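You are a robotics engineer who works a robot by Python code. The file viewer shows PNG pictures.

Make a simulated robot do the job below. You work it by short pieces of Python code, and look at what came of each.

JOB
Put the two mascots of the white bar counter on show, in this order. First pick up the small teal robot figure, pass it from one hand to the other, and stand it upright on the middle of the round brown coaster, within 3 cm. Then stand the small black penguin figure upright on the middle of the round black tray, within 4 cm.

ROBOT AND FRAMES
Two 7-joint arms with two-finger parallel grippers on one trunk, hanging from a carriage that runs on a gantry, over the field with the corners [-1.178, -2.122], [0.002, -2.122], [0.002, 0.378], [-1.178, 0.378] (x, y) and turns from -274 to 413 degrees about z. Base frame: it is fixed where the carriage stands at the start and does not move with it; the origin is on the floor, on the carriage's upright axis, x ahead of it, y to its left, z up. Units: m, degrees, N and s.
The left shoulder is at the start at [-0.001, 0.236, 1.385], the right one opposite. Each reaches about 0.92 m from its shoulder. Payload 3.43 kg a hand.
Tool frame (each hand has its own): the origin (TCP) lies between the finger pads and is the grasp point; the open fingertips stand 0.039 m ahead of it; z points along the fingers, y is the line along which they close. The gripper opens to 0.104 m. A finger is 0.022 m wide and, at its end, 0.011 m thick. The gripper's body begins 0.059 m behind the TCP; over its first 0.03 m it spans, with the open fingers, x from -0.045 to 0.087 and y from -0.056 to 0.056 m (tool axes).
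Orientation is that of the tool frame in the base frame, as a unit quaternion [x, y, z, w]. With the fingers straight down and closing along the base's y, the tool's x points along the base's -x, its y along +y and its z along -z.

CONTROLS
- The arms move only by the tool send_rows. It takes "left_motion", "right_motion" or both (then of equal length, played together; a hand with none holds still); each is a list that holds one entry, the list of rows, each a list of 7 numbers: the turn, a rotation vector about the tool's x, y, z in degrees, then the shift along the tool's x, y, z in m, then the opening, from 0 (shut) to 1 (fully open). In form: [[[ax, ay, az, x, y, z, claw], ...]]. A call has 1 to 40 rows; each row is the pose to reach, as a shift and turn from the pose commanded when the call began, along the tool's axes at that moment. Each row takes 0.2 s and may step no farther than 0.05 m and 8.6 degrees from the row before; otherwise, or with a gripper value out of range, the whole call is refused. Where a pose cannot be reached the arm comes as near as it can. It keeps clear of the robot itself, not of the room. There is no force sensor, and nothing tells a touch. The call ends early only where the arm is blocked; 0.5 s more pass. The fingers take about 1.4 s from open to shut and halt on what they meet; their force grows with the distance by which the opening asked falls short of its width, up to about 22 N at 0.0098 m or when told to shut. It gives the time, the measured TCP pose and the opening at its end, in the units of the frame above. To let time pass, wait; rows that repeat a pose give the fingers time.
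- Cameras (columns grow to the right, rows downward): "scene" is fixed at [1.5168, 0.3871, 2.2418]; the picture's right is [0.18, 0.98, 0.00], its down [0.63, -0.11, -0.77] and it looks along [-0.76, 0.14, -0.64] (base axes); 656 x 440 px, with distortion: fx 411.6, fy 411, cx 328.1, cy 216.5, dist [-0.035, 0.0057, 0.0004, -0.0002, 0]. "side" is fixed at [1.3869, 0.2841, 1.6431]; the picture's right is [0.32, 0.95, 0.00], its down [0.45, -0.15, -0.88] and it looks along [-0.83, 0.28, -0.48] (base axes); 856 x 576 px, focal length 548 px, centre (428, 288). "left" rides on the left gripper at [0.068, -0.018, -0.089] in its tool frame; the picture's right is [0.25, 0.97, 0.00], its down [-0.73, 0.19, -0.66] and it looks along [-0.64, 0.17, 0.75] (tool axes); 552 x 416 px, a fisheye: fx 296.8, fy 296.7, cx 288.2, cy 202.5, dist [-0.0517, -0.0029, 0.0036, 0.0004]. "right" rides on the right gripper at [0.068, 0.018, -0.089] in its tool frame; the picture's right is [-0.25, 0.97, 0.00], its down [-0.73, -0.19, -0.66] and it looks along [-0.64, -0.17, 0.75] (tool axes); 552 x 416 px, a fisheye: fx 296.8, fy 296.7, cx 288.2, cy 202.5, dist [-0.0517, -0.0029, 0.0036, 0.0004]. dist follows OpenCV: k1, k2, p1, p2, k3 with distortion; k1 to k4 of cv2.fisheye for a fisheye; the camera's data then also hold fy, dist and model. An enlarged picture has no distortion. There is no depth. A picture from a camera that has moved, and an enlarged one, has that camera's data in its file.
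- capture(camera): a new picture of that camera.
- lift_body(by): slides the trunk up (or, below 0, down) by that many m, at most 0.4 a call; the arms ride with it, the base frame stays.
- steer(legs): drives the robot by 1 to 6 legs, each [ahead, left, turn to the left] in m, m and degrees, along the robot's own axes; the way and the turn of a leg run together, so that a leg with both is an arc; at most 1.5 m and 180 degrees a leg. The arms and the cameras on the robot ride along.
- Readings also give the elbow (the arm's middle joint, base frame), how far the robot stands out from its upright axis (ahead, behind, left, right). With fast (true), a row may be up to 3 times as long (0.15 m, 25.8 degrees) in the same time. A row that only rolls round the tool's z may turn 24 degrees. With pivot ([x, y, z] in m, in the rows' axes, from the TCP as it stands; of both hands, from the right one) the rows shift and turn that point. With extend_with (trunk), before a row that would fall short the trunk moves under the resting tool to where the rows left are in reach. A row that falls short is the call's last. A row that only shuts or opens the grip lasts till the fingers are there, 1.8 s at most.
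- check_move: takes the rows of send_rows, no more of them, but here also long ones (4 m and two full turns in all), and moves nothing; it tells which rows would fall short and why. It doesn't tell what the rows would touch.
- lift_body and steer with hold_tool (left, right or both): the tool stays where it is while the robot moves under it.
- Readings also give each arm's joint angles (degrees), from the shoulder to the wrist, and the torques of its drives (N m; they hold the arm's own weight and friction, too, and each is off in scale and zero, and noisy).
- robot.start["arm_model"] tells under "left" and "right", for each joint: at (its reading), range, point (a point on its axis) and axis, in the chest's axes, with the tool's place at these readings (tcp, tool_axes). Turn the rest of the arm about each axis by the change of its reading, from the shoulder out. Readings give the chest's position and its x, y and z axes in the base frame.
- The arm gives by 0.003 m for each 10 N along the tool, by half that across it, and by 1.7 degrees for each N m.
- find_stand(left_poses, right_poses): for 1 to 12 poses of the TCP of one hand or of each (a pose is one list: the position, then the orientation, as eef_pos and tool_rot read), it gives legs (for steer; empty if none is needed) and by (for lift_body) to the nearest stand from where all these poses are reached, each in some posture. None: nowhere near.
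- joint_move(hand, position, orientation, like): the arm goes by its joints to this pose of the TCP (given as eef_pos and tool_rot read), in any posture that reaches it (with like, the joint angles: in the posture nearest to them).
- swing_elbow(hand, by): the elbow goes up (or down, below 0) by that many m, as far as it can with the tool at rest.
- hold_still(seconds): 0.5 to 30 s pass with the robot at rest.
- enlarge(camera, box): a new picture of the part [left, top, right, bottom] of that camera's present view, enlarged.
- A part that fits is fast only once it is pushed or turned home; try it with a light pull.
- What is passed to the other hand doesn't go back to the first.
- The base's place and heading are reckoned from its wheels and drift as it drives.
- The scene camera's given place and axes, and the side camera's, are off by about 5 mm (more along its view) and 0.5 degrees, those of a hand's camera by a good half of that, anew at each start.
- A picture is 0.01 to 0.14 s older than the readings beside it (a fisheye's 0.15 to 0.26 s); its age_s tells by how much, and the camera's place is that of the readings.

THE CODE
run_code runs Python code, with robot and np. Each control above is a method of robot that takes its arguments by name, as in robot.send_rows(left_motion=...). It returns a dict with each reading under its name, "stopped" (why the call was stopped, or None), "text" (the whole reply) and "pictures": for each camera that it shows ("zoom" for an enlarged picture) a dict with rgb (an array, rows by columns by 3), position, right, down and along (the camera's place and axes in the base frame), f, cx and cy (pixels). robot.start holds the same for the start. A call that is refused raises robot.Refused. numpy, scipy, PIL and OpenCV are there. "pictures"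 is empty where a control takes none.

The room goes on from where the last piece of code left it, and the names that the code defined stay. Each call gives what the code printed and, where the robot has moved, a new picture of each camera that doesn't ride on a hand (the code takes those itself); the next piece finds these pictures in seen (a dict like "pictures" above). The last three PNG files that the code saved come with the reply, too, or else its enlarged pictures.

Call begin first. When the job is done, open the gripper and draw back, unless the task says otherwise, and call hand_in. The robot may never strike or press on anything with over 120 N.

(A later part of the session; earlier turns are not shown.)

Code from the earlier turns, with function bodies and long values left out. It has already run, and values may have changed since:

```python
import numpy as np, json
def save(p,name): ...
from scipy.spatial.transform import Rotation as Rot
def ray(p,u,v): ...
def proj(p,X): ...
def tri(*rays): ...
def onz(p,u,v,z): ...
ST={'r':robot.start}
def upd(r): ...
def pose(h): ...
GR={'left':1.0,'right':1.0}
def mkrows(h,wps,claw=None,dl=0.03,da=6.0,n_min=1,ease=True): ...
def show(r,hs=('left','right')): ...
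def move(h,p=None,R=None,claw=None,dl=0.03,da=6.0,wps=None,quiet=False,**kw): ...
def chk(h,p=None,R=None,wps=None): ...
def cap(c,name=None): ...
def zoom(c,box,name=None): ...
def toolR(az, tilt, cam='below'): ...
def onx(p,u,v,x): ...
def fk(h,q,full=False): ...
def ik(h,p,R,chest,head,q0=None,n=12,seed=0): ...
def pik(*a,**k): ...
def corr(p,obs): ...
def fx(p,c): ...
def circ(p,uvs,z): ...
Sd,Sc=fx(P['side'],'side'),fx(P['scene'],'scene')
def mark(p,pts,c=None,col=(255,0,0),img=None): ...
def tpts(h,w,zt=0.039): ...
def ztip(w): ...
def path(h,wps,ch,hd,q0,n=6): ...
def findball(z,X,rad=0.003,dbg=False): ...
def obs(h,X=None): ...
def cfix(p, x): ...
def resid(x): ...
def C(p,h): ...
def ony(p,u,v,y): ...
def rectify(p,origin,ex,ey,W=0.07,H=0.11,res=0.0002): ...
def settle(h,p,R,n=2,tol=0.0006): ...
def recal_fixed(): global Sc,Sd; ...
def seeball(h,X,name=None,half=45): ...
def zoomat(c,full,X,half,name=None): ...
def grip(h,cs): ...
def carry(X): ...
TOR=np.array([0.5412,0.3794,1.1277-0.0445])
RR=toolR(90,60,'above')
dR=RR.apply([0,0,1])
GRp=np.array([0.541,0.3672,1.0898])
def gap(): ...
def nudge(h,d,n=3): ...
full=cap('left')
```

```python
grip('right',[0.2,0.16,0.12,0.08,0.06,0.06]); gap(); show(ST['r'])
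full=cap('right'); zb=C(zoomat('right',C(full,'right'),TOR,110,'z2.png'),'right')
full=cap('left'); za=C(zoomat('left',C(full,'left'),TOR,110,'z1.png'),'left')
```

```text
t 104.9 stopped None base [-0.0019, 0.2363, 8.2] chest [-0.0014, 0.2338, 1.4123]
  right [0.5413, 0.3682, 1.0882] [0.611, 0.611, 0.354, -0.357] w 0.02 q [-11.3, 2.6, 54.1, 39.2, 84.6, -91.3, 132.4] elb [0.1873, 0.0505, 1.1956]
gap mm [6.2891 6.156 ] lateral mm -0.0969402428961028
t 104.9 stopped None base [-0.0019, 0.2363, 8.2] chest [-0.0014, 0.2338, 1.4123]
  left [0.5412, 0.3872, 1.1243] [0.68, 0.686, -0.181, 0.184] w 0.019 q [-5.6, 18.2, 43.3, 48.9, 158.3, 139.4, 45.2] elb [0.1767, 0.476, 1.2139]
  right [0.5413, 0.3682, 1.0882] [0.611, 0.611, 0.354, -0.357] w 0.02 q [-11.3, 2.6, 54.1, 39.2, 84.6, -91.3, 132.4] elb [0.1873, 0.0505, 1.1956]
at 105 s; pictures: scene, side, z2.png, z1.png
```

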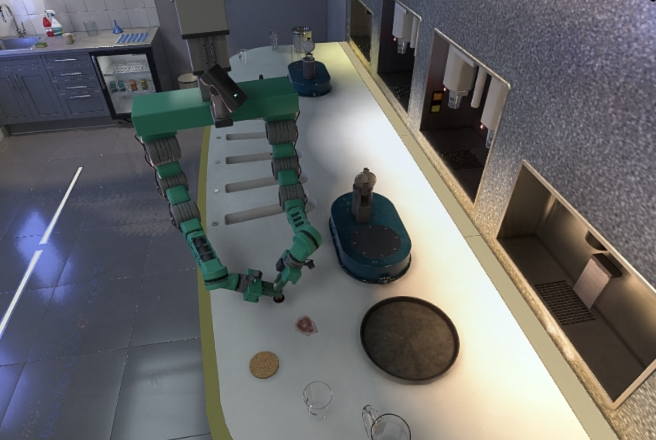

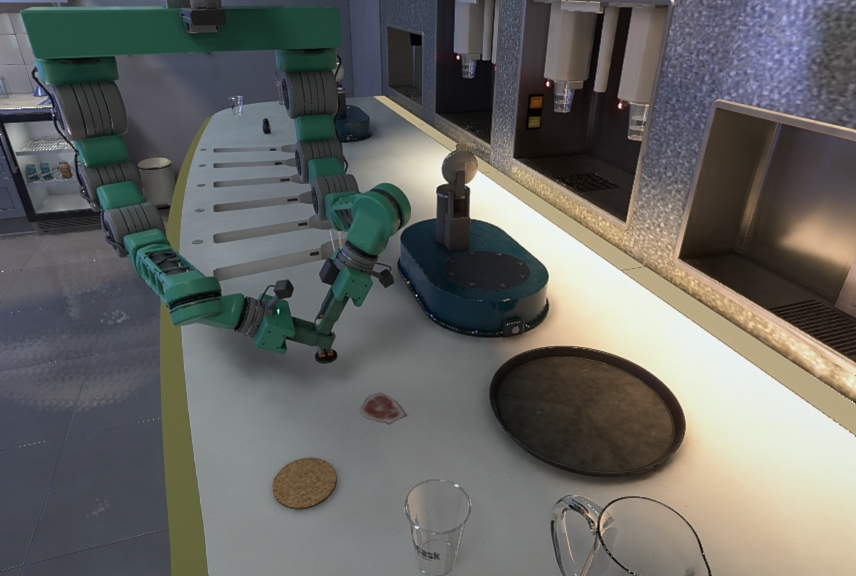

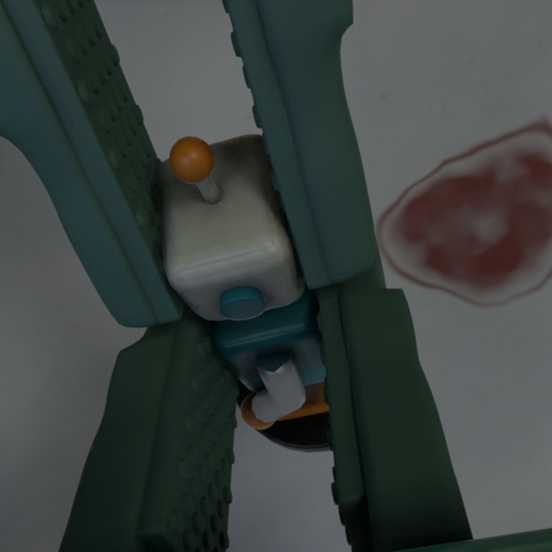

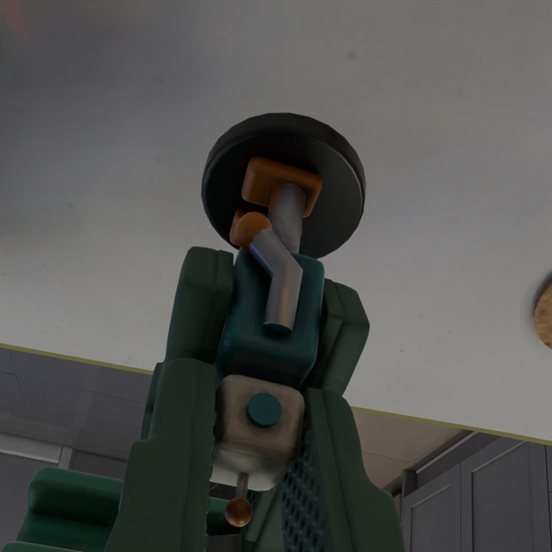

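```python
grip('left',[0.15,0.22,0.28,0.34]); gap()
pL,RLm=pose('left'); d=RLm.apply([0,0,1])
move('left',pL-0.03*d,None,dl=0.006)
move('left',pL-0.09*d,None,dl=0.015)
upd(robot.hold_still(seconds=0.6)); show(ST['r'])
full=cap('right'); zb=C(zoomat('right',C(full,'right'),TOR,110,'z2.png'),'right')
full=cap('left'); za=C(zoomat('left',C(full,'left'),TOR,60,'z1.png'),'left')
zs=zoomat('side',Sd,TOR+[0,-0.01,0.01],45,'z3.png')
```

```text
t 107.5 stopped None base [-0.0019, 0.2363, 8.2] chest [-0.0014, 0.2338, 1.4123]
  left [0.5411, 0.3872, 1.1242] [0.68, 0.686, -0.182, 0.183] w 0.035 q [-5.6, 18.2, 43.3, 48.9, 158.3, 139.4, 45.2] elb [0.1728, 0.4761, 1.2115]
gap mm [3.3612 3.2459] lateral mm 0.035552312612860806
t 108.9 stopped None base [-0.0019, 0.2363, 8.2] chest [-0.0013, 0.2338, 1.4123]
  left [0.5409, 0.4016, 1.148] [0.68, 0.686, -0.182, 0.183] w 0.035 q [-4.1, 18.9, 46.2, 47.7, 154.7, 144.9, 41.1] elb [0.1796, 0.4838, 1.2252]
t 110.4 stopped None base [-0.0019, 0.2363, 8.2] chest [-0.0014, 0.2337, 1.4123]
  left [0.5397, 0.4318, 1.2052] [0.68, 0.686, -0.181, 0.184] w 0.035 q [-1.1, 21.5, 53.6, 41.5, 145.9, 156.7, 31.0] elb [0.1875, 0.4949, 1.2552]
t 111.0 stopped None base [-0.0019, 0.2363, 8.2] chest [-0.0014, 0.2338, 1.4123]
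  left [0.5397, 0.4315, 1.2049] [0.68, 0.686, -0.182, 0.183] w 0.035 q [-1.2, 21.5, 53.5, 41.5, 146.0, 156.7, 31.0] elb [0.1875, 0.4949, 1.2552]
  right [0.5412, 0.3682, 1.0881] [0.612, 0.611, 0.354, -0.357] w 0.02 q [-11.3, 2.6, 54.1, 39.2, 84.6, -91.3, 132.4] elb [0.1873, 0.0505, 1.1956]
at 111 s; pictures: scene, side, z2.png, z1.png, z3.png
```

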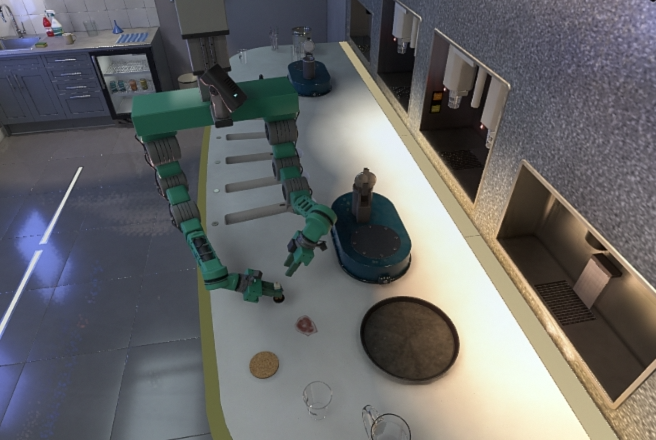

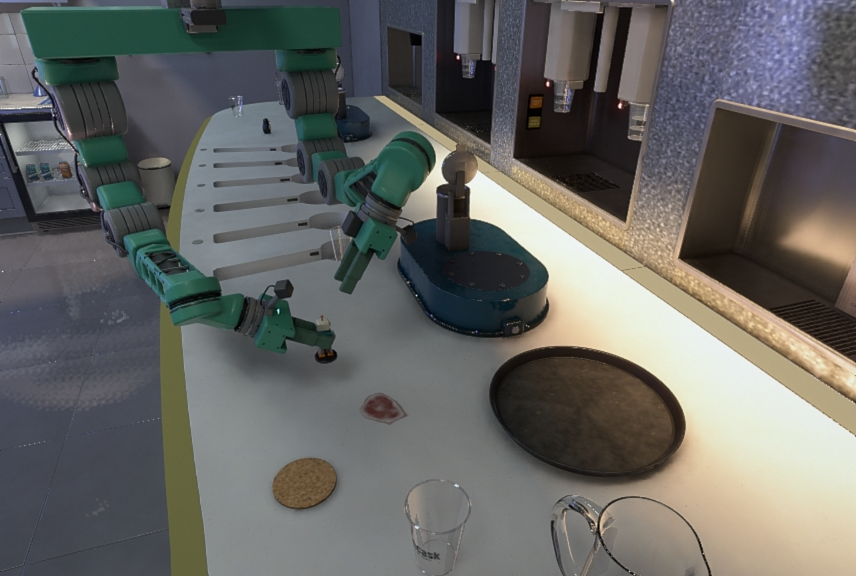

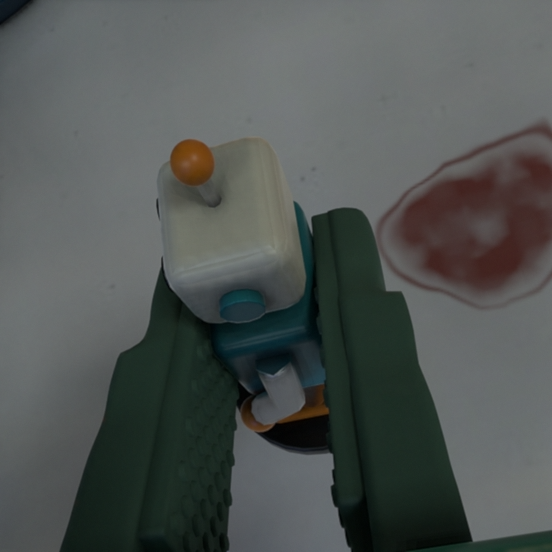

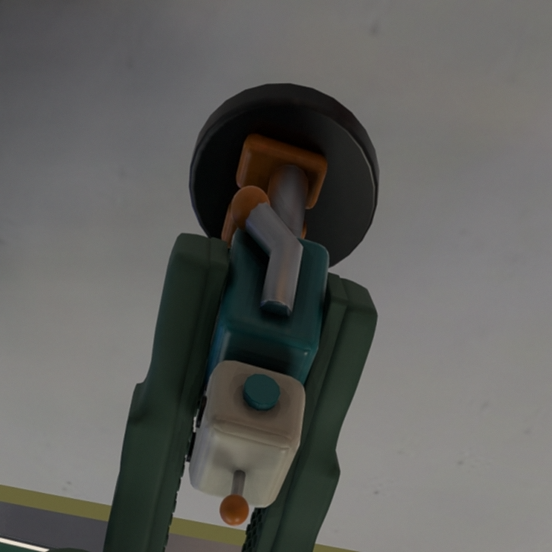

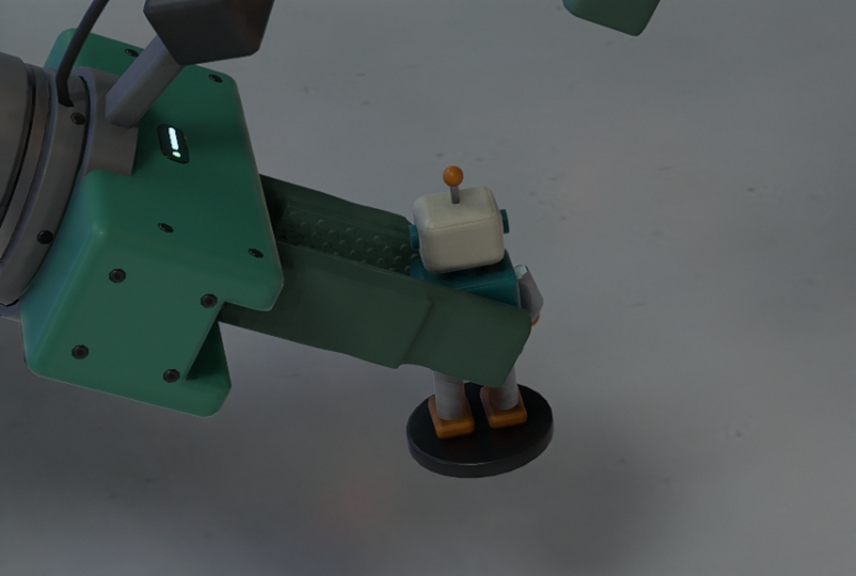

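```python
pR0,RR0=pose('right')
print('ball',tri(ray(za,234,510),ray(zb,192,162),ray(fx(zs,'side'),452.5,175.5)))
print('base',tri(ray(za,284,190),ray(fx(zs,'side'),480,424)))
FB=RR0.inv().apply(np.array([0.541,0.3786,1.1270])-pR0); FBase=RR0.inv().apply(np.array([0.5412,0.3792,1.0432])-pR0)
move('left',[0.58,0.48,1.20],toolR(-45,25),claw=1.0,da=4)
upd(robot.hold_still(seconds=0.6))
CO=np.array([0.747,0.304,0.953])
full=cap('left'); zc1=C(zoomat('left',C(full,'left'),CO,55,'z1.png'),'left')
zc2=fx(zoomat('side',Sd,CO,36,'z2.png'),'side'); zc3=fx(zoomat('scene',Sc,CO,24,'z3.png'),'scene')
```

```text
ball (array([0.5404, 0.3779, 1.1282]), [0.0009555528701514225, 0.00021961805966042513, 0.0010777799079440176])
base (array([0.5408, 0.3782, 1.0435]), [0.0011330573216374337, 0.0011330573216374626])
t 113.8 stopped None base [-0.0019, 0.2363, 8.2] chest [-0.0012, 0.2338, 1.4123]
  left [0.5823, 0.4803, 1.1993] [0.376, 0.901, -0.083, 0.199] w 0.1036 q [-0.4, 22.1, 40.9, 59.6, 150.6, 134.4, 85.4] elb [0.1864, 0.4961, 1.2221]
at 114 s; pictures: scene, side, z1.png, z2.png, z3.png
```

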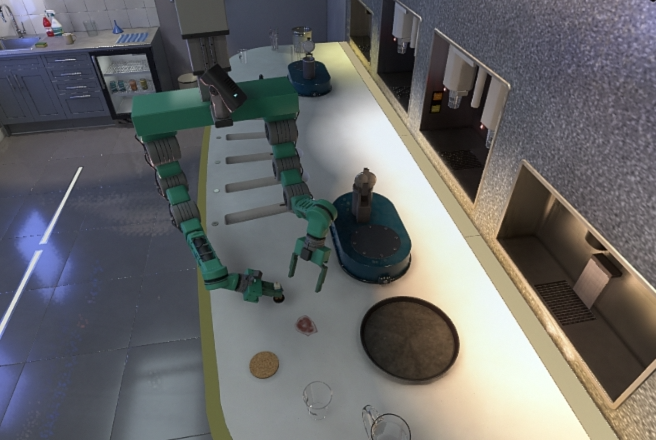

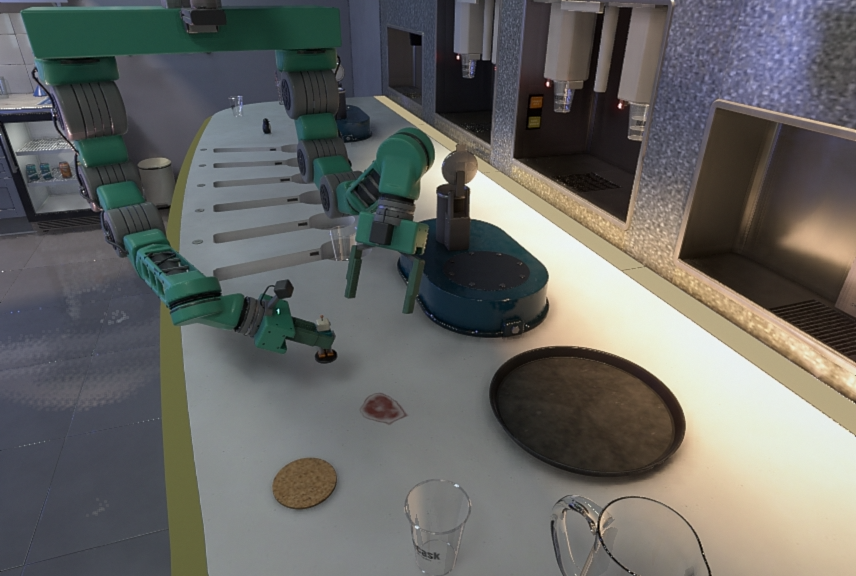

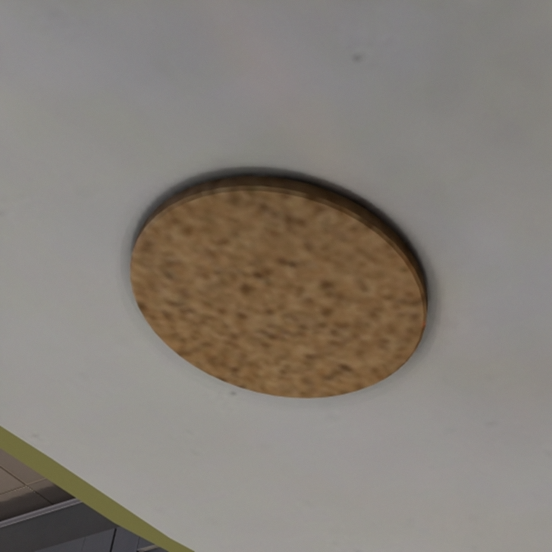

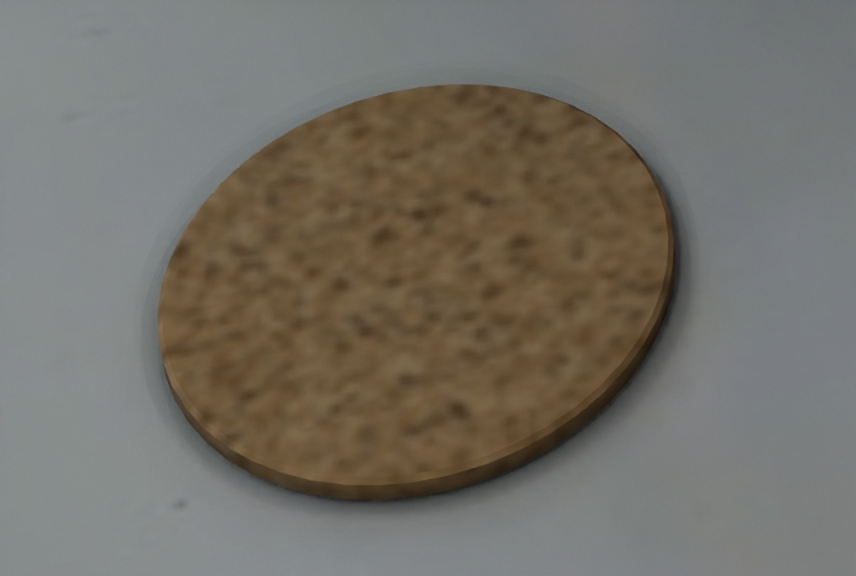

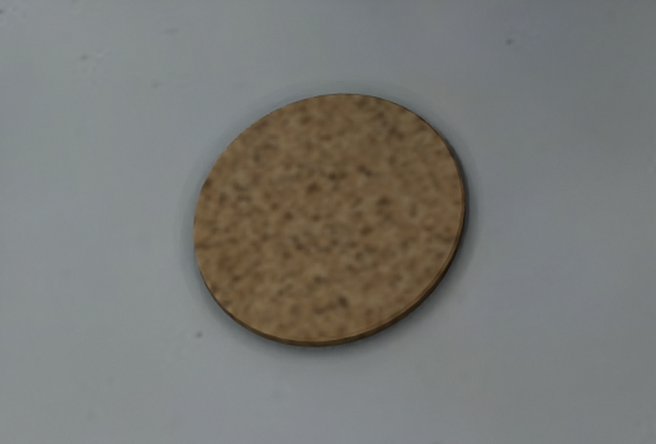

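```python
for z in (0.950,0.953,0.956):
    print(z,circ(zc1,[(130,268),(427,312),(250,187),(305,397),(180,355),(380,232)],z),circ(zc2,[(158,325),(671,245),(465,84),(370,486),(250,155),(590,405)],z))
print('spot',tri(ray(zc1,232,393),ray(zc2,180,504),ray(zc3,198,334)))
o,d=ray(zc2,370,486); X=onz(zc2,370,486,0.953); print('thick',X,onx(zc2,372,501,X[0]))
CO=np.array([*circ(zc2,[(158,325),(671,245),(465,84),(370,486),(250,155),(590,405)],0.953)[0],0.953]); print(CO)
RP=Rot.from_euler('z',-45,degrees=True)*RR0
# figure's axis in the base frame at that pose
ax=RP.apply(FB-FBase); print('axis',ax/np.linalg.norm(ax))
def tcp_for(ballz,xy=None): 
    xy=CO[:2] if xy is None else xy
    b=RP.apply(FBase); return np.array([xy[0]-b[0],xy[1]-b[1],ballz-RP.apply(FB)[2]])
BZ=1.0385+0.005
print(tcp_for(BZ)); chk('right',wps=[(tcp_for(BZ+0.07),RP),(tcp_for(BZ),RP)])
```

```text
0.95 (array([0.7481, 0.2983]), np.float64(0.05050053133306148), np.float64(0.00028917702312562105)) (array([0.74  , 0.3026]), np.float64(0.050514832681868585), np.float64(0.00042051152940282555))
0.953 (array([0.7456, 0.3007]), np.float64(0.049988253705598056), np.float64(0.0002862436100410856)) (array([0.7428, 0.3025]), np.float64(0.05029618530335609), np.float64(0.00041869139581526826))
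0.956 (array([0.7431, 0.3031]), np.float64(0.04947597607813448), np.float64(0.0002833101969577853)) (array([0.7456, 0.3024]), np.float64(0.05007753792483766), np.float64(0.0004168712622176912))
spot (array([0.7809, 0.2524, 0.9494]), [0.0007226854597720768, 0.00055441958225651, 0.000934029964428397])
thick [0.7908 0.2871 0.953 ] [0.7908 0.2871 0.9489]
[0.7428 0.3025 0.953 ]
axis [-0.0068 -0.0034  1.    ]
[0.735  0.2947 1.0046]
every row is in reach
at 114 s; pictures: scene, side
```

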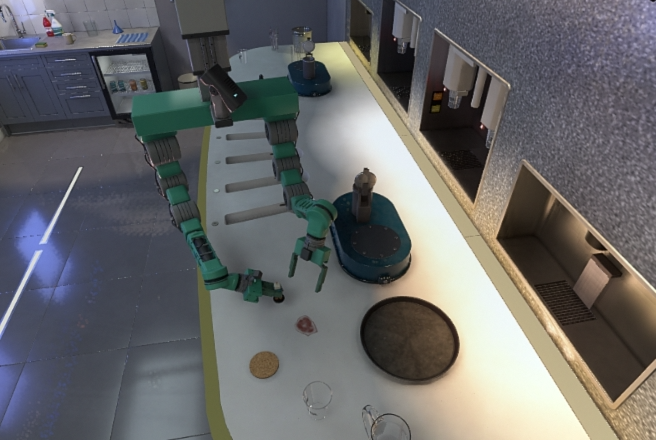

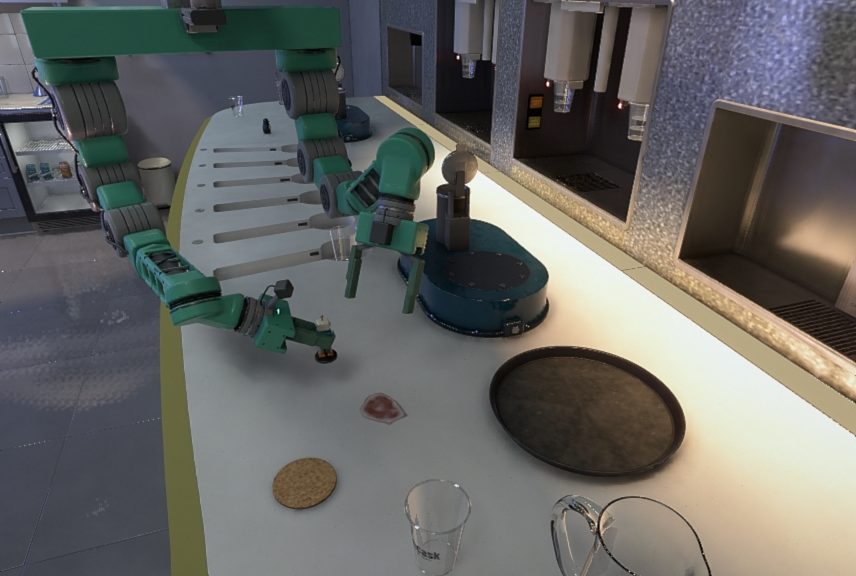

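```python
CO=np.array([0.744,0.302,0.954])
move('right',tcp_for(BZ+0.07),RP,dl=0.015,da=3)
move('right',tcp_for(BZ+0.02),RP,dl=0.008)
upd(robot.hold_still(seconds=0.7)); p,R=pose('right'); print('ball',p+R.apply(FB),'base',p+R.apply(FBase)); show(ST['r'])
full=cap('left'); za=C(zoomat('left',C(full,'left'),CO+[0,0,0.05],60,'z1.png'),'left')
zs=fx(zoomat('side',Sd,CO+[0,0,0.04],50,'z2.png'),'side')
full=cap('right'); zb=C(zoomat('right',C(full,'right'),p+R.apply(FBase),130,'z3.png'),'right')
```

```text
t 118.0 stopped None base [-0.0019, 0.2363, 8.2] chest [-0.0014, 0.2338, 1.4123]
  right [0.7354, 0.2941, 1.0746] [0.798, 0.333, 0.463, -0.195] w 0.02 q [-7.5, 20.8, 42.1, 27.0, 53.6, -47.6, 143.5] elb [0.2455, 0.0601, 1.2205]
t 119.9 stopped None base [-0.0019, 0.2363, 8.2] chest [-0.0013, 0.2338, 1.4123]
  right [0.7373, 0.2926, 1.0261] [0.799, 0.329, 0.464, -0.194] w 0.02 q [-7.4, 25.0, 33.7, 24.7, 57.3, -41.7, 135.0] elb [0.2517, 0.0608, 1.2136]
ball [0.7451 0.3001 1.066 ] base [0.7457 0.3003 0.9822]
t 120.6 stopped None base [-0.0019, 0.2363, 8.2] chest [-0.0014, 0.2338, 1.4123]
  left [0.5804, 0.4807, 1.1981] [0.377, 0.901, -0.082, 0.2] w 0.1036 q [-0.3, 22.0, 41.0, 59.7, 150.6, 134.4, 85.3] elb [0.1864, 0.4961, 1.2221]
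  right [0.7379, 0.2926, 1.0271] [0.8, 0.329, 0.464, -0.193] w 0.02 q [-7.4, 24.8, 33.9, 24.8, 57.2, -41.8, 135.2] elb [0.2515, 0.0578, 1.2149]
at 121 s; pictures: scene, side, z1.png, z2.png, z3.png
```

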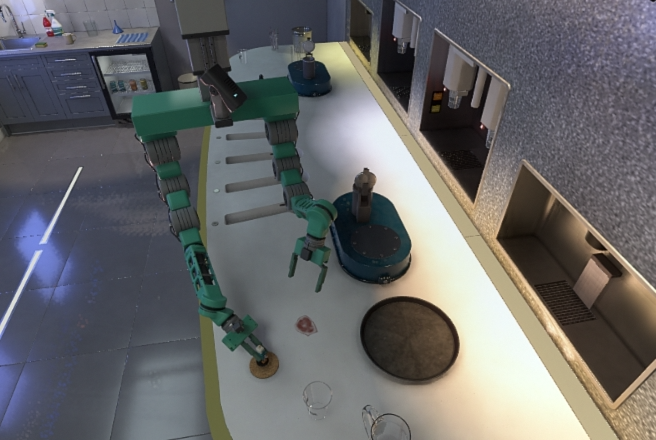

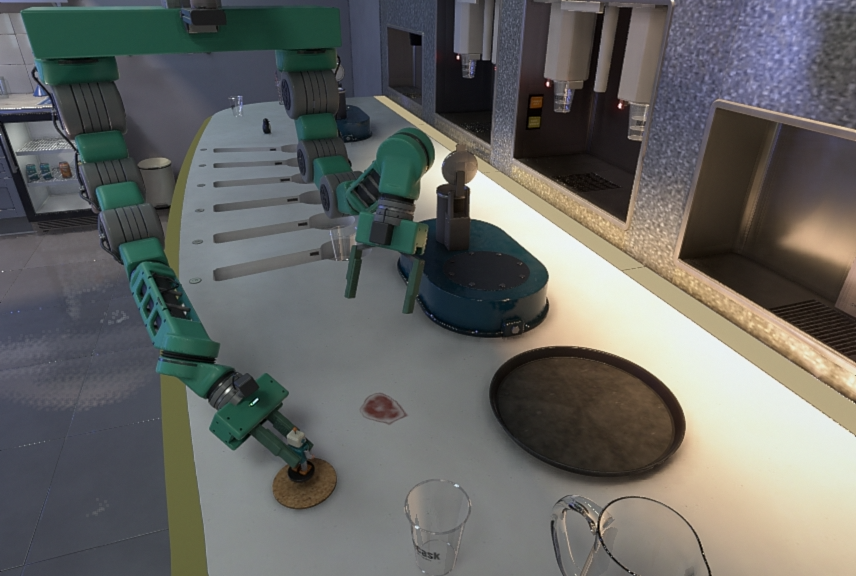

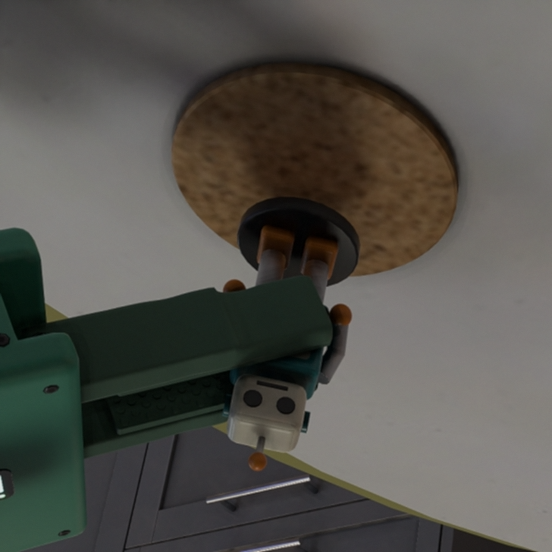

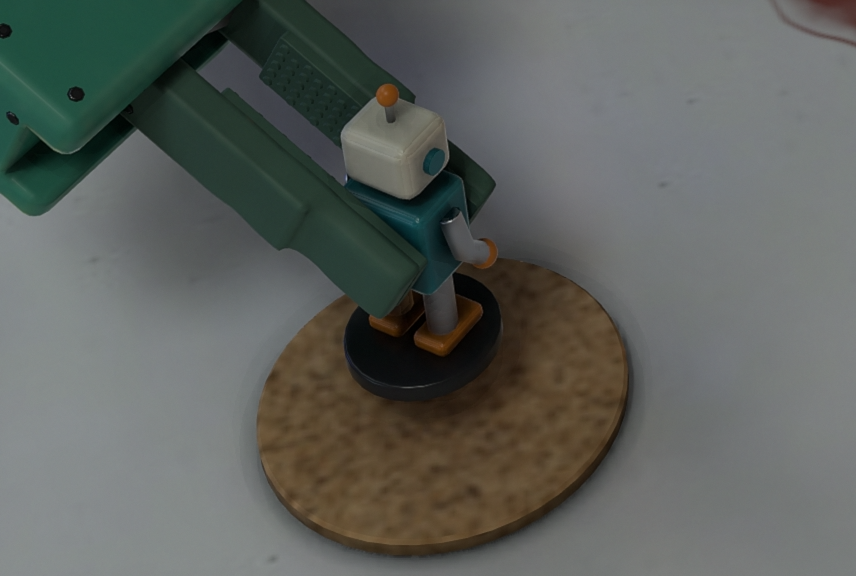

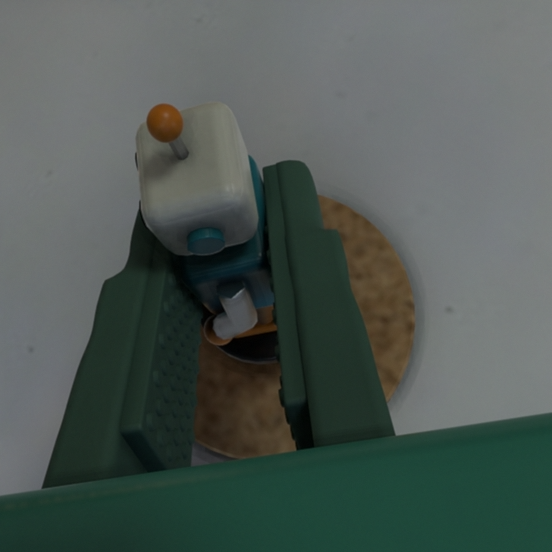

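```python
print('ball tri',tri(ray(za,258,461),ray(zs,387.5,95)),'base',tri(ray(za,299,247),ray(zs,423.5,329)))
def stat():
    p,R=pose('right'); zs=fx(zoomat('side',Sd,CO+[0,0,0.04],50),'side'); b=findball(zs,p+R.apply(FB))
    print('  ball fk',p+R.apply(FB),'side px',np.round(b[1:3],1),'tq',ST['r']['right_joint torques'],'ax',R.apply(FB-FBase)/0.0838); return zs
nudge('right',[-0.0012,0.0015,-0.015],n=6); stat()
nudge('right',[0,0,-0.004],n=3); zs=stat(); save(zs,'z2.png')
full=cap('left'); za=C(zoomat('left',C(full,'left'),CO+[0,0,0.03],50,'z1.png'),'left')
```

```text
ball tri (array([0.7444, 0.2996, 1.0649]), [8.025840715954283e-05, 8.025840715963819e-05]) base (array([0.7446, 0.2999, 0.9807]), [6.607353316220311e-07, 6.607353316559634e-07])
right moved mm [ -1.8   2.2 -16.3] now [0.7361 0.2948 1.0108]
  ball fk [0.7433 0.3023 1.0497] side px [402.8 132.9] tq [0.89, 21.83, 18.43, 11.37, 0.55, 0.71, -0.08] ax [-0.007  -0.0023  1.    ]
right moved mm [-0.3  0.5 -3.2] now [0.7358 0.2953 1.0076]
  ball fk [0.743  0.3028 1.0465] side px [404.7 144.7] tq [0.54, 21.8, 18.43, 11.22, 0.58, 0.7, -0.01] ax [-0.007  -0.0023  1.    ]
at 124 s; pictures: scene, side, z2.png, z1.png
```

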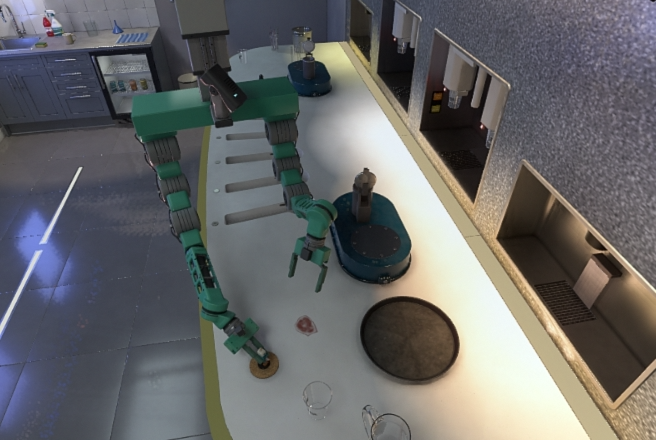

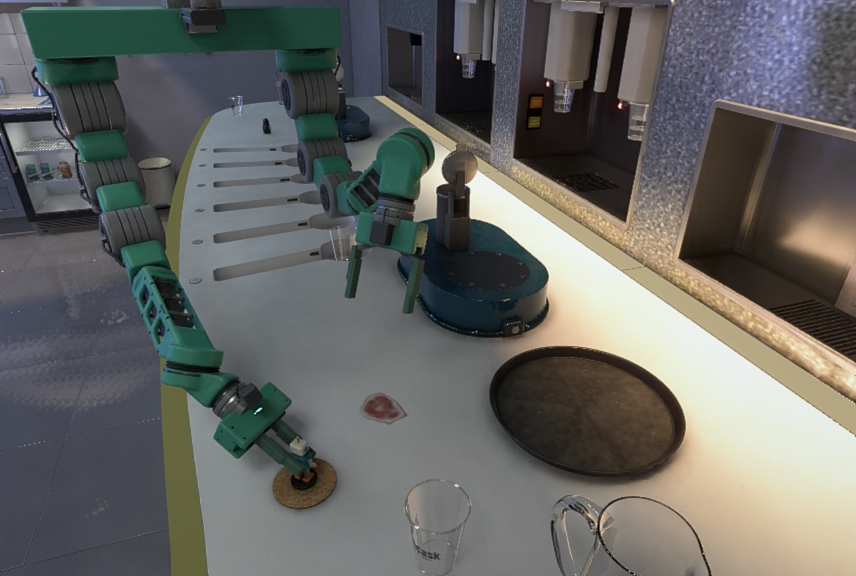

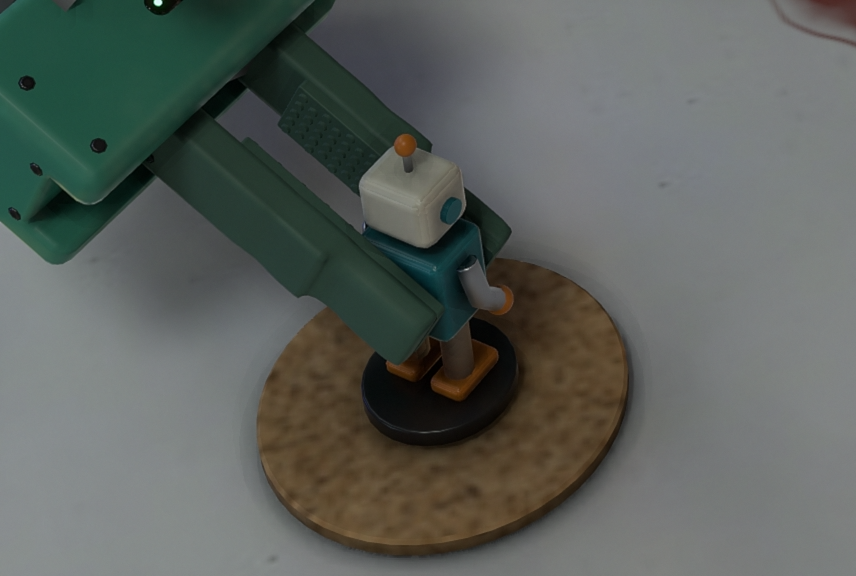

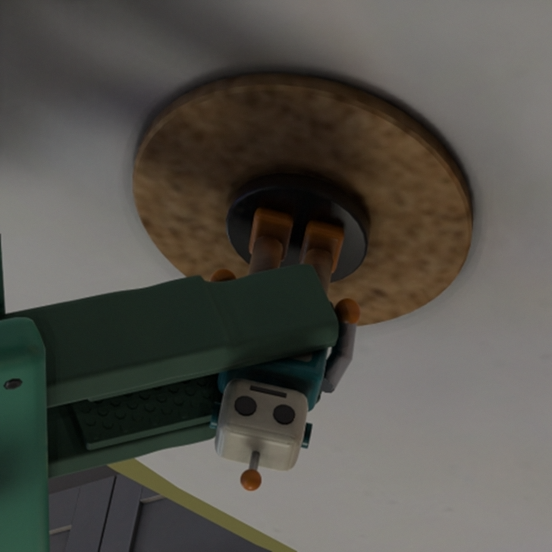

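```python
for i in range(3):
    nudge('right',[0,0,-0.0015],n=2); zs=stat()
    if abs(ST['r']['right_joint torques'][1]-21.8)>1.5: break
save(zs,'z2.png')
full=cap('left'); za=C(zoomat('left',C(full,'left'),CO+[0,0,0.03],50,'z1.png'),'left')
```

```text
right moved mm [ 1.5 -0.6 -2.7] now [0.7373 0.2947 1.0049]
  ball fk [0.7445 0.3022 1.0438] side px [405.  147.9] tq [0.45, 21.84, 18.19, 11.41, 0.57, 0.66, 0.0] ax [-0.007  -0.0023  1.    ]
right moved mm [ 0.3  0.1 -0.7] now [0.7376 0.2948 1.0042]
  ball fk [0.7448 0.3023 1.0431] side px [405.6 150.6] tq [0.64, 19.94, 16.47, 9.74, 0.34, 0.47, -0.04] ax [-0.007  -0.0023  1.    ]
at 127 s; pictures: scene, side, z2.png, z1.png
```

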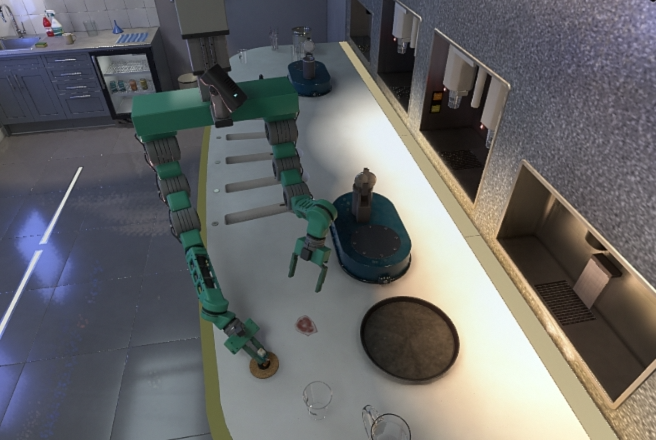

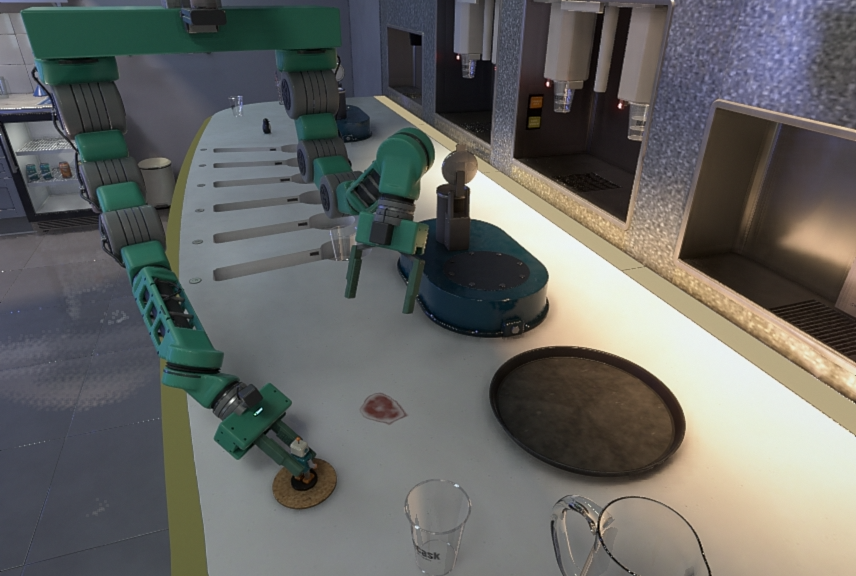

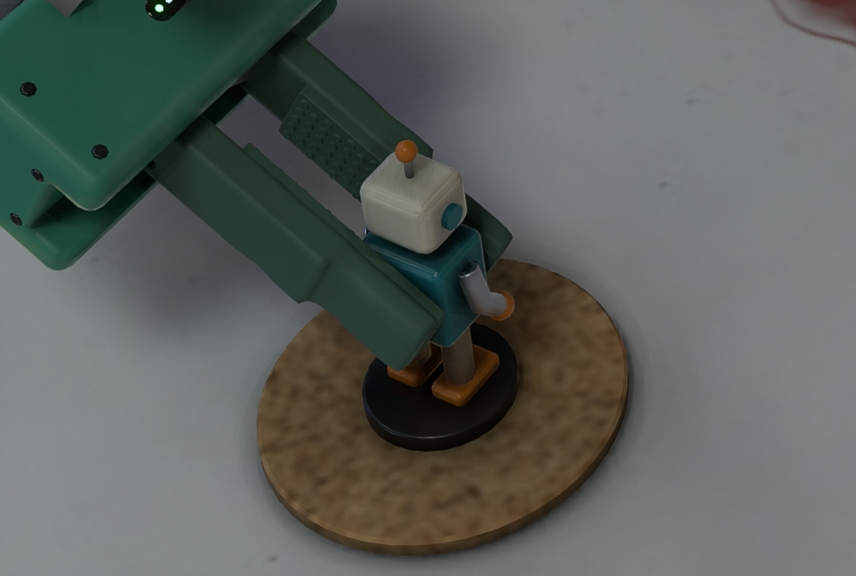

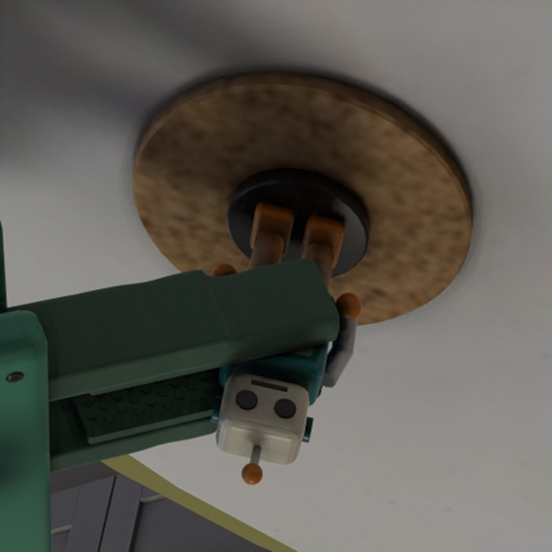

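```python
grip('right',[0.12,0.17,0.21,0.26,0.32,0.4,0.5])
p,R=pose('right'); d=R.apply([0,0,1])
move('right',p-0.05*d,None,dl=0.008)
move('right',p-0.11*d+[0,0,0.04],None,dl=0.02)
upd(robot.hold_still(seconds=0.6))
zs=fx(zoomat('side',Sd,CO+[0,0,0.04],50,'z2.png'),'side')
full=cap('left'); za=C(zoomat('left',C(full,'left'),CO+[0,0,0.04],55,'z1.png'),'left')
```

```text
t 130.1 stopped None base [-0.0019, 0.2363, 8.2] chest [-0.0013, 0.2338, 1.4123]
  right [0.735, 0.2954, 1.0038] [0.799, 0.33, 0.464, -0.193] w 0.052 q [-7.7, 27.1, 29.6, 23.8, 59.2, -39.2, 131.0] elb [0.2535, 0.0609, 1.2084]
t 131.9 stopped None base [-0.0019, 0.2363, 8.2] chest [-0.0015, 0.2336, 1.4123]
  right [0.7036, 0.2634, 1.0295] [0.8, 0.331, 0.462, -0.193] w 0.052 q [-5.5, 9.9, 44.8, 32.8, 56.2, -46.8, 139.2] elb [0.2089, 0.0438, 1.1879]
t 133.3 stopped None base [-0.0019, 0.2363, 8.2] chest [-0.0015, 0.2337, 1.408]
  right [0.6695, 0.2293, 1.0975] [0.8, 0.33, 0.463, -0.193] w 0.052 q [-2.8, -5.9, 59.5, 45.5, 54.6, -59.4, 150.8] elb [0.1641, 0.0252, 1.1846]
at 134 s; pictures: scene, side, z2.png, z1.png
```

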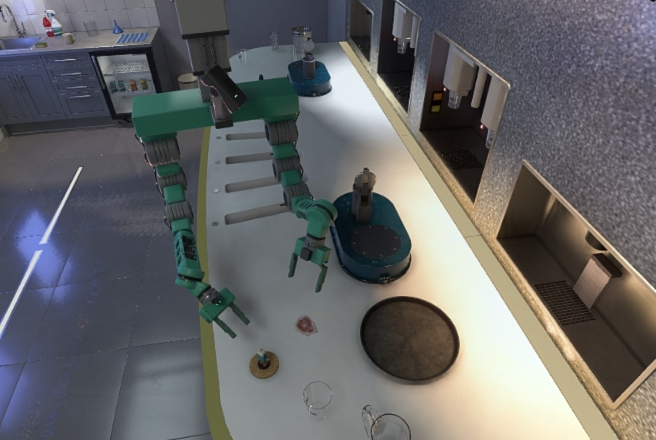

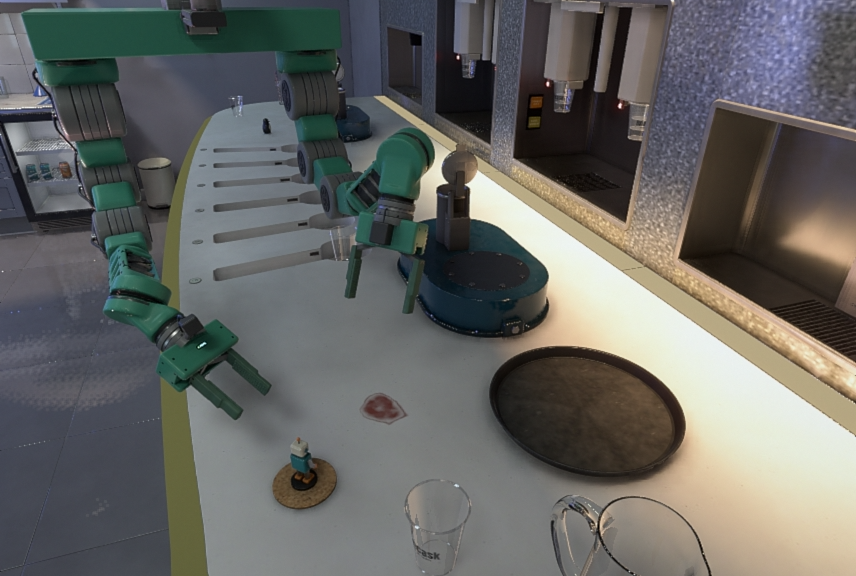

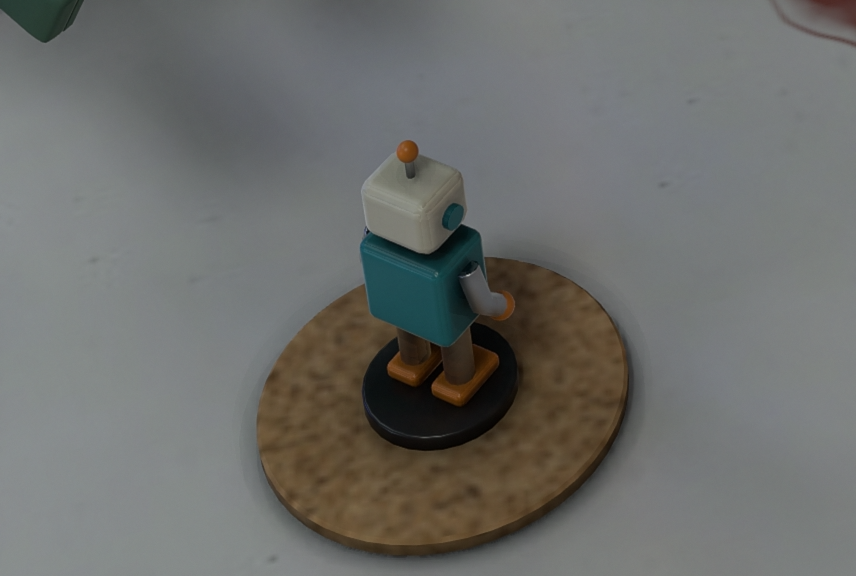

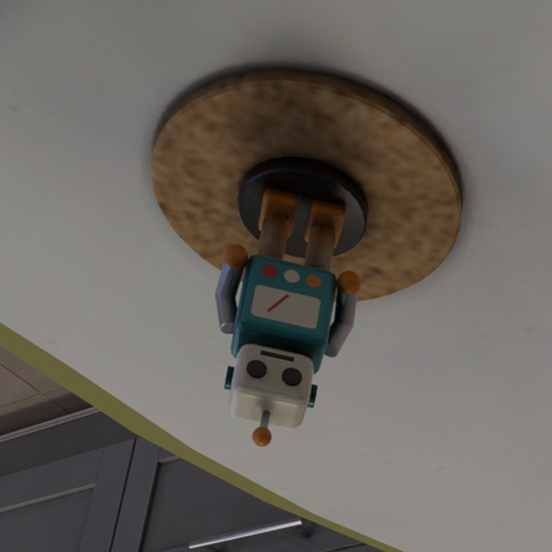

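```python
print('ball',tri(ray(za,261.5,436),ray(zs,407,151)))
move('right',[0.55,0.10,1.20],toolR(55,55,'above'),claw=1.0,dl=0.025)
move('left',[0.46,0.48,1.20],toolR(5,12),da=5)
r=upd(robot.lift_body(by=0.12)); show(r)
r=upd(robot.steer(legs=[[-0.2,-0.45,0]])); show(r); print(r['stands out'])
```

```text
ball (array([0.7432, 0.3023, 1.0436]), [1.3696592922857578e-05, 1.3696592922927379e-05])
t 136.1 stopped None base [-0.0019, 0.2363, 8.2] chest [-0.0016, 0.2336, 1.408]
  right [0.5486, 0.1011, 1.1989] [0.788, 0.407, 0.412, -0.21] w 0.1037 q [14.1, -32.7, 81.7, 66.3, 76.5, -99.7, 158.1] elb [0.0879, -0.0043, 1.1972]
t 138.8 stopped None base [-0.0019, 0.2363, 8.2] chest [-0.0014, 0.2339, 1.4243]
  left [0.4607, 0.4795, 1.2021] [-0.048, 0.994, 0.006, 0.103] w 0.1036 q [-7.3, -7.8, 65.2, 70.9, 110.0, 158.2, 114.9] elb [0.1013, 0.4699, 1.2082]
t 140.8 stopped None base [-0.0019, 0.2363, 8.2] chest [-0.0024, 0.2337, 1.5422]
  left [0.4611, 0.4798, 1.3213] [-0.046, 0.994, 0.005, 0.103] w 0.1036 q [-7.3, -8.0, 66.0, 70.3, 110.0, 158.2, 114.8] elb [0.1006, 0.4656, 1.3264]
  right [0.5479, 0.1013, 1.319] [0.788, 0.408, 0.411, -0.211] w 0.1037 q [14.2, -29.7, 74.4, 70.9, 76.7, -100.2, 158.5] elb [0.0913, -0.0073, 1.312]
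t 143.9 stopped None base [-0.1376, -0.2439, 7.8] chest [-0.1384, -0.2414, 1.5426]
  left [0.325, 0.0012, 1.3228] [-0.043, 0.994, 0.006, 0.103] w 0.1036 q [-7.3, -8.0, 66.2, 70.2, 109.9, 158.4, 114.6] elb [-0.038, -0.0074, 1.329]
  right [0.4112, -0.3778, 1.3196] [0.789, 0.405, 0.413, -0.209] w 0.1037 q [14.1, -29.7, 74.4, 71.0, 76.6, -100.1, 158.5] elb [-0.046, -0.4812, 1.3116]
[0.597, 0.162, 0.315, 0.393]
at 144 s; pictures: scene, side
```

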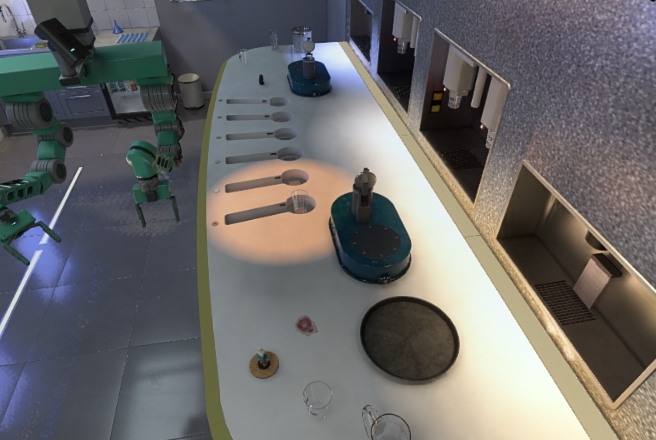

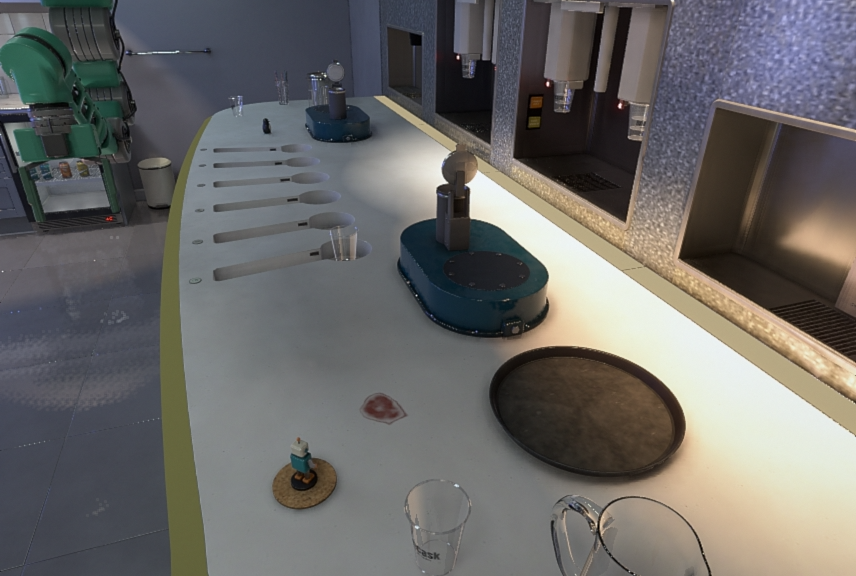

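```python
def leg_to(x,y):
    bx,by,h=ST['r']['robot x, y, heading']; c,s_=np.cos(np.radians(h)),np.sin(np.radians(h))
    return [float(c*(x-bx)+s_*(y-by)),float(-s_*(x-bx)+c*(y-by)),0]
def turn_to(h): return [0,0,float(h-ST['r']['robot x, y, heading'][2])]
zp=zoom('side',[237,105,297,145],'z1.png')
r=upd(robot.steer(legs=[leg_to(-1.15,-0.25)])); show(r,())
r=upd(robot.steer(legs=[turn_to(112)])); show(r)
```

```text
t 149.1 stopped None base [-1.125, -0.2473, 7.9] chest [-1.1276, -0.2457, 1.5428]
t 153.7 stopped None base [-1.1271, -0.249, 112.6] chest [-1.1277, -0.2457, 1.5428]
  left [-1.4801, 0.1391, 1.3224] [0.814, -0.571, -0.085, -0.059] w 0.1036 q [-7.2, -8.0, 66.2, 70.2, 109.9, 158.4, 114.7] elb [-1.3835, -0.21, 1.329]
  right [-1.1353, 0.3178, 1.3188] [0.16, 0.872, 0.086, -0.454] w 0.1037 q [14.1, -29.7, 74.4, 71.0, 76.6, -100.2, 158.6] elb [-0.9194, -0.0963, 1.3149]
at 154 s; pictures: scene, side, z1.png
```

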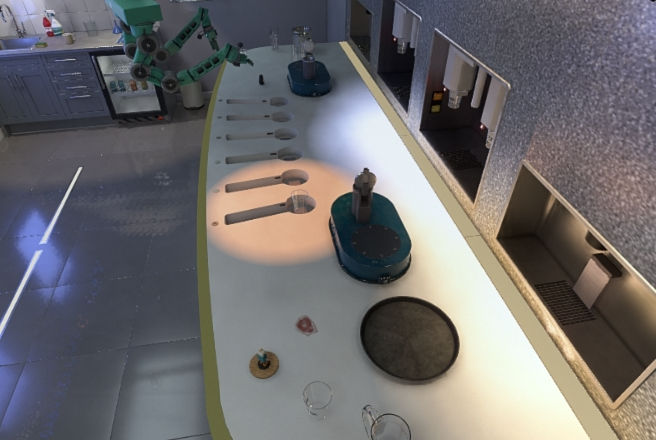

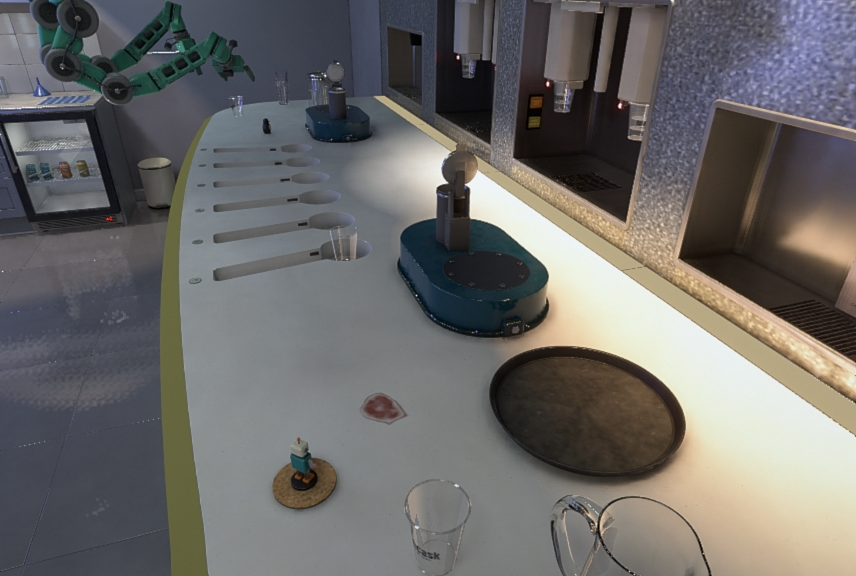

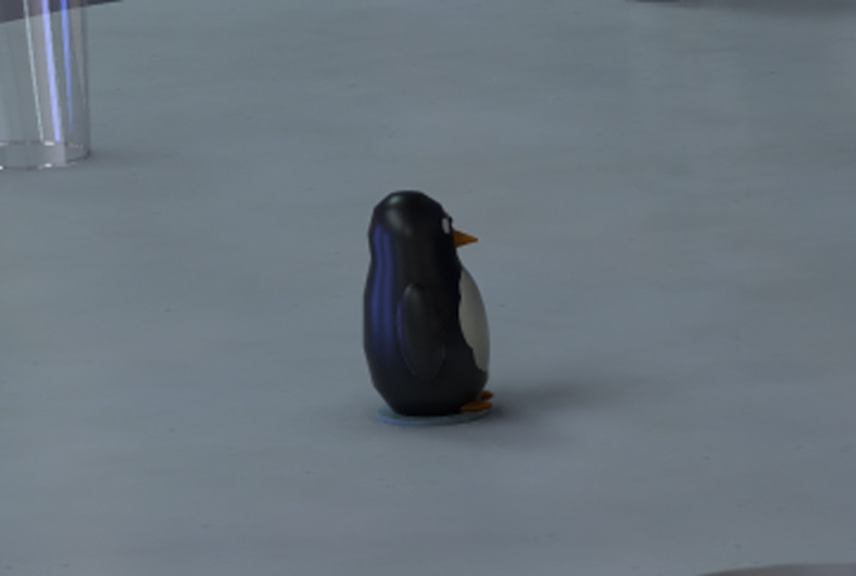

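```python
r=upd(robot.steer(legs=[leg_to(-1.16,0.04)])); show(r)
move('left',[-1.63,0.33,1.26],toolR(115,15),dl=0.025)
upd(robot.hold_still(seconds=0.6))
full=cap('left','z1.png'); PG=np.array([-1.71,0.43,0.99])
zp1=C(zoomat('left',C(full,'left'),PG,70,'z2.png'),'left')
zoom('scene',[200,15,360,115],'z3.png');
```

```text
t 155.9 stopped None base [-1.1618, 0.045, 112.7] chest [-1.1595, 0.0434, 1.5409]
  left [-1.5133, 0.4299, 1.3232] [0.814, -0.572, -0.084, -0.059] w 0.1036 q [-7.2, -8.0, 66.2, 70.1, 109.9, 158.4, 114.6] elb [-1.4116, 0.0829, 1.3285]
  right [-1.1682, 0.6091, 1.3195] [0.16, 0.872, 0.086, -0.454] w 0.1037 q [14.1, -29.7, 74.4, 71.0, 76.6, -100.1, 158.5] elb [-0.9521, 0.1953, 1.3146]
t 157.8 stopped None base [-1.1619, 0.045, 112.9] chest [-1.1602, 0.0445, 1.5439]
  left [-1.6307, 0.3323, 1.2597] [0.835, -0.534, -0.111, -0.071] w 0.1036 q [12.3, -19.8, 55.0, 89.5, 127.3, 142.0, 115.6] elb [-1.4176, 0.009, 1.2802]
at 158 s; pictures: scene, side, z1.png, z2.png, z3.png
```

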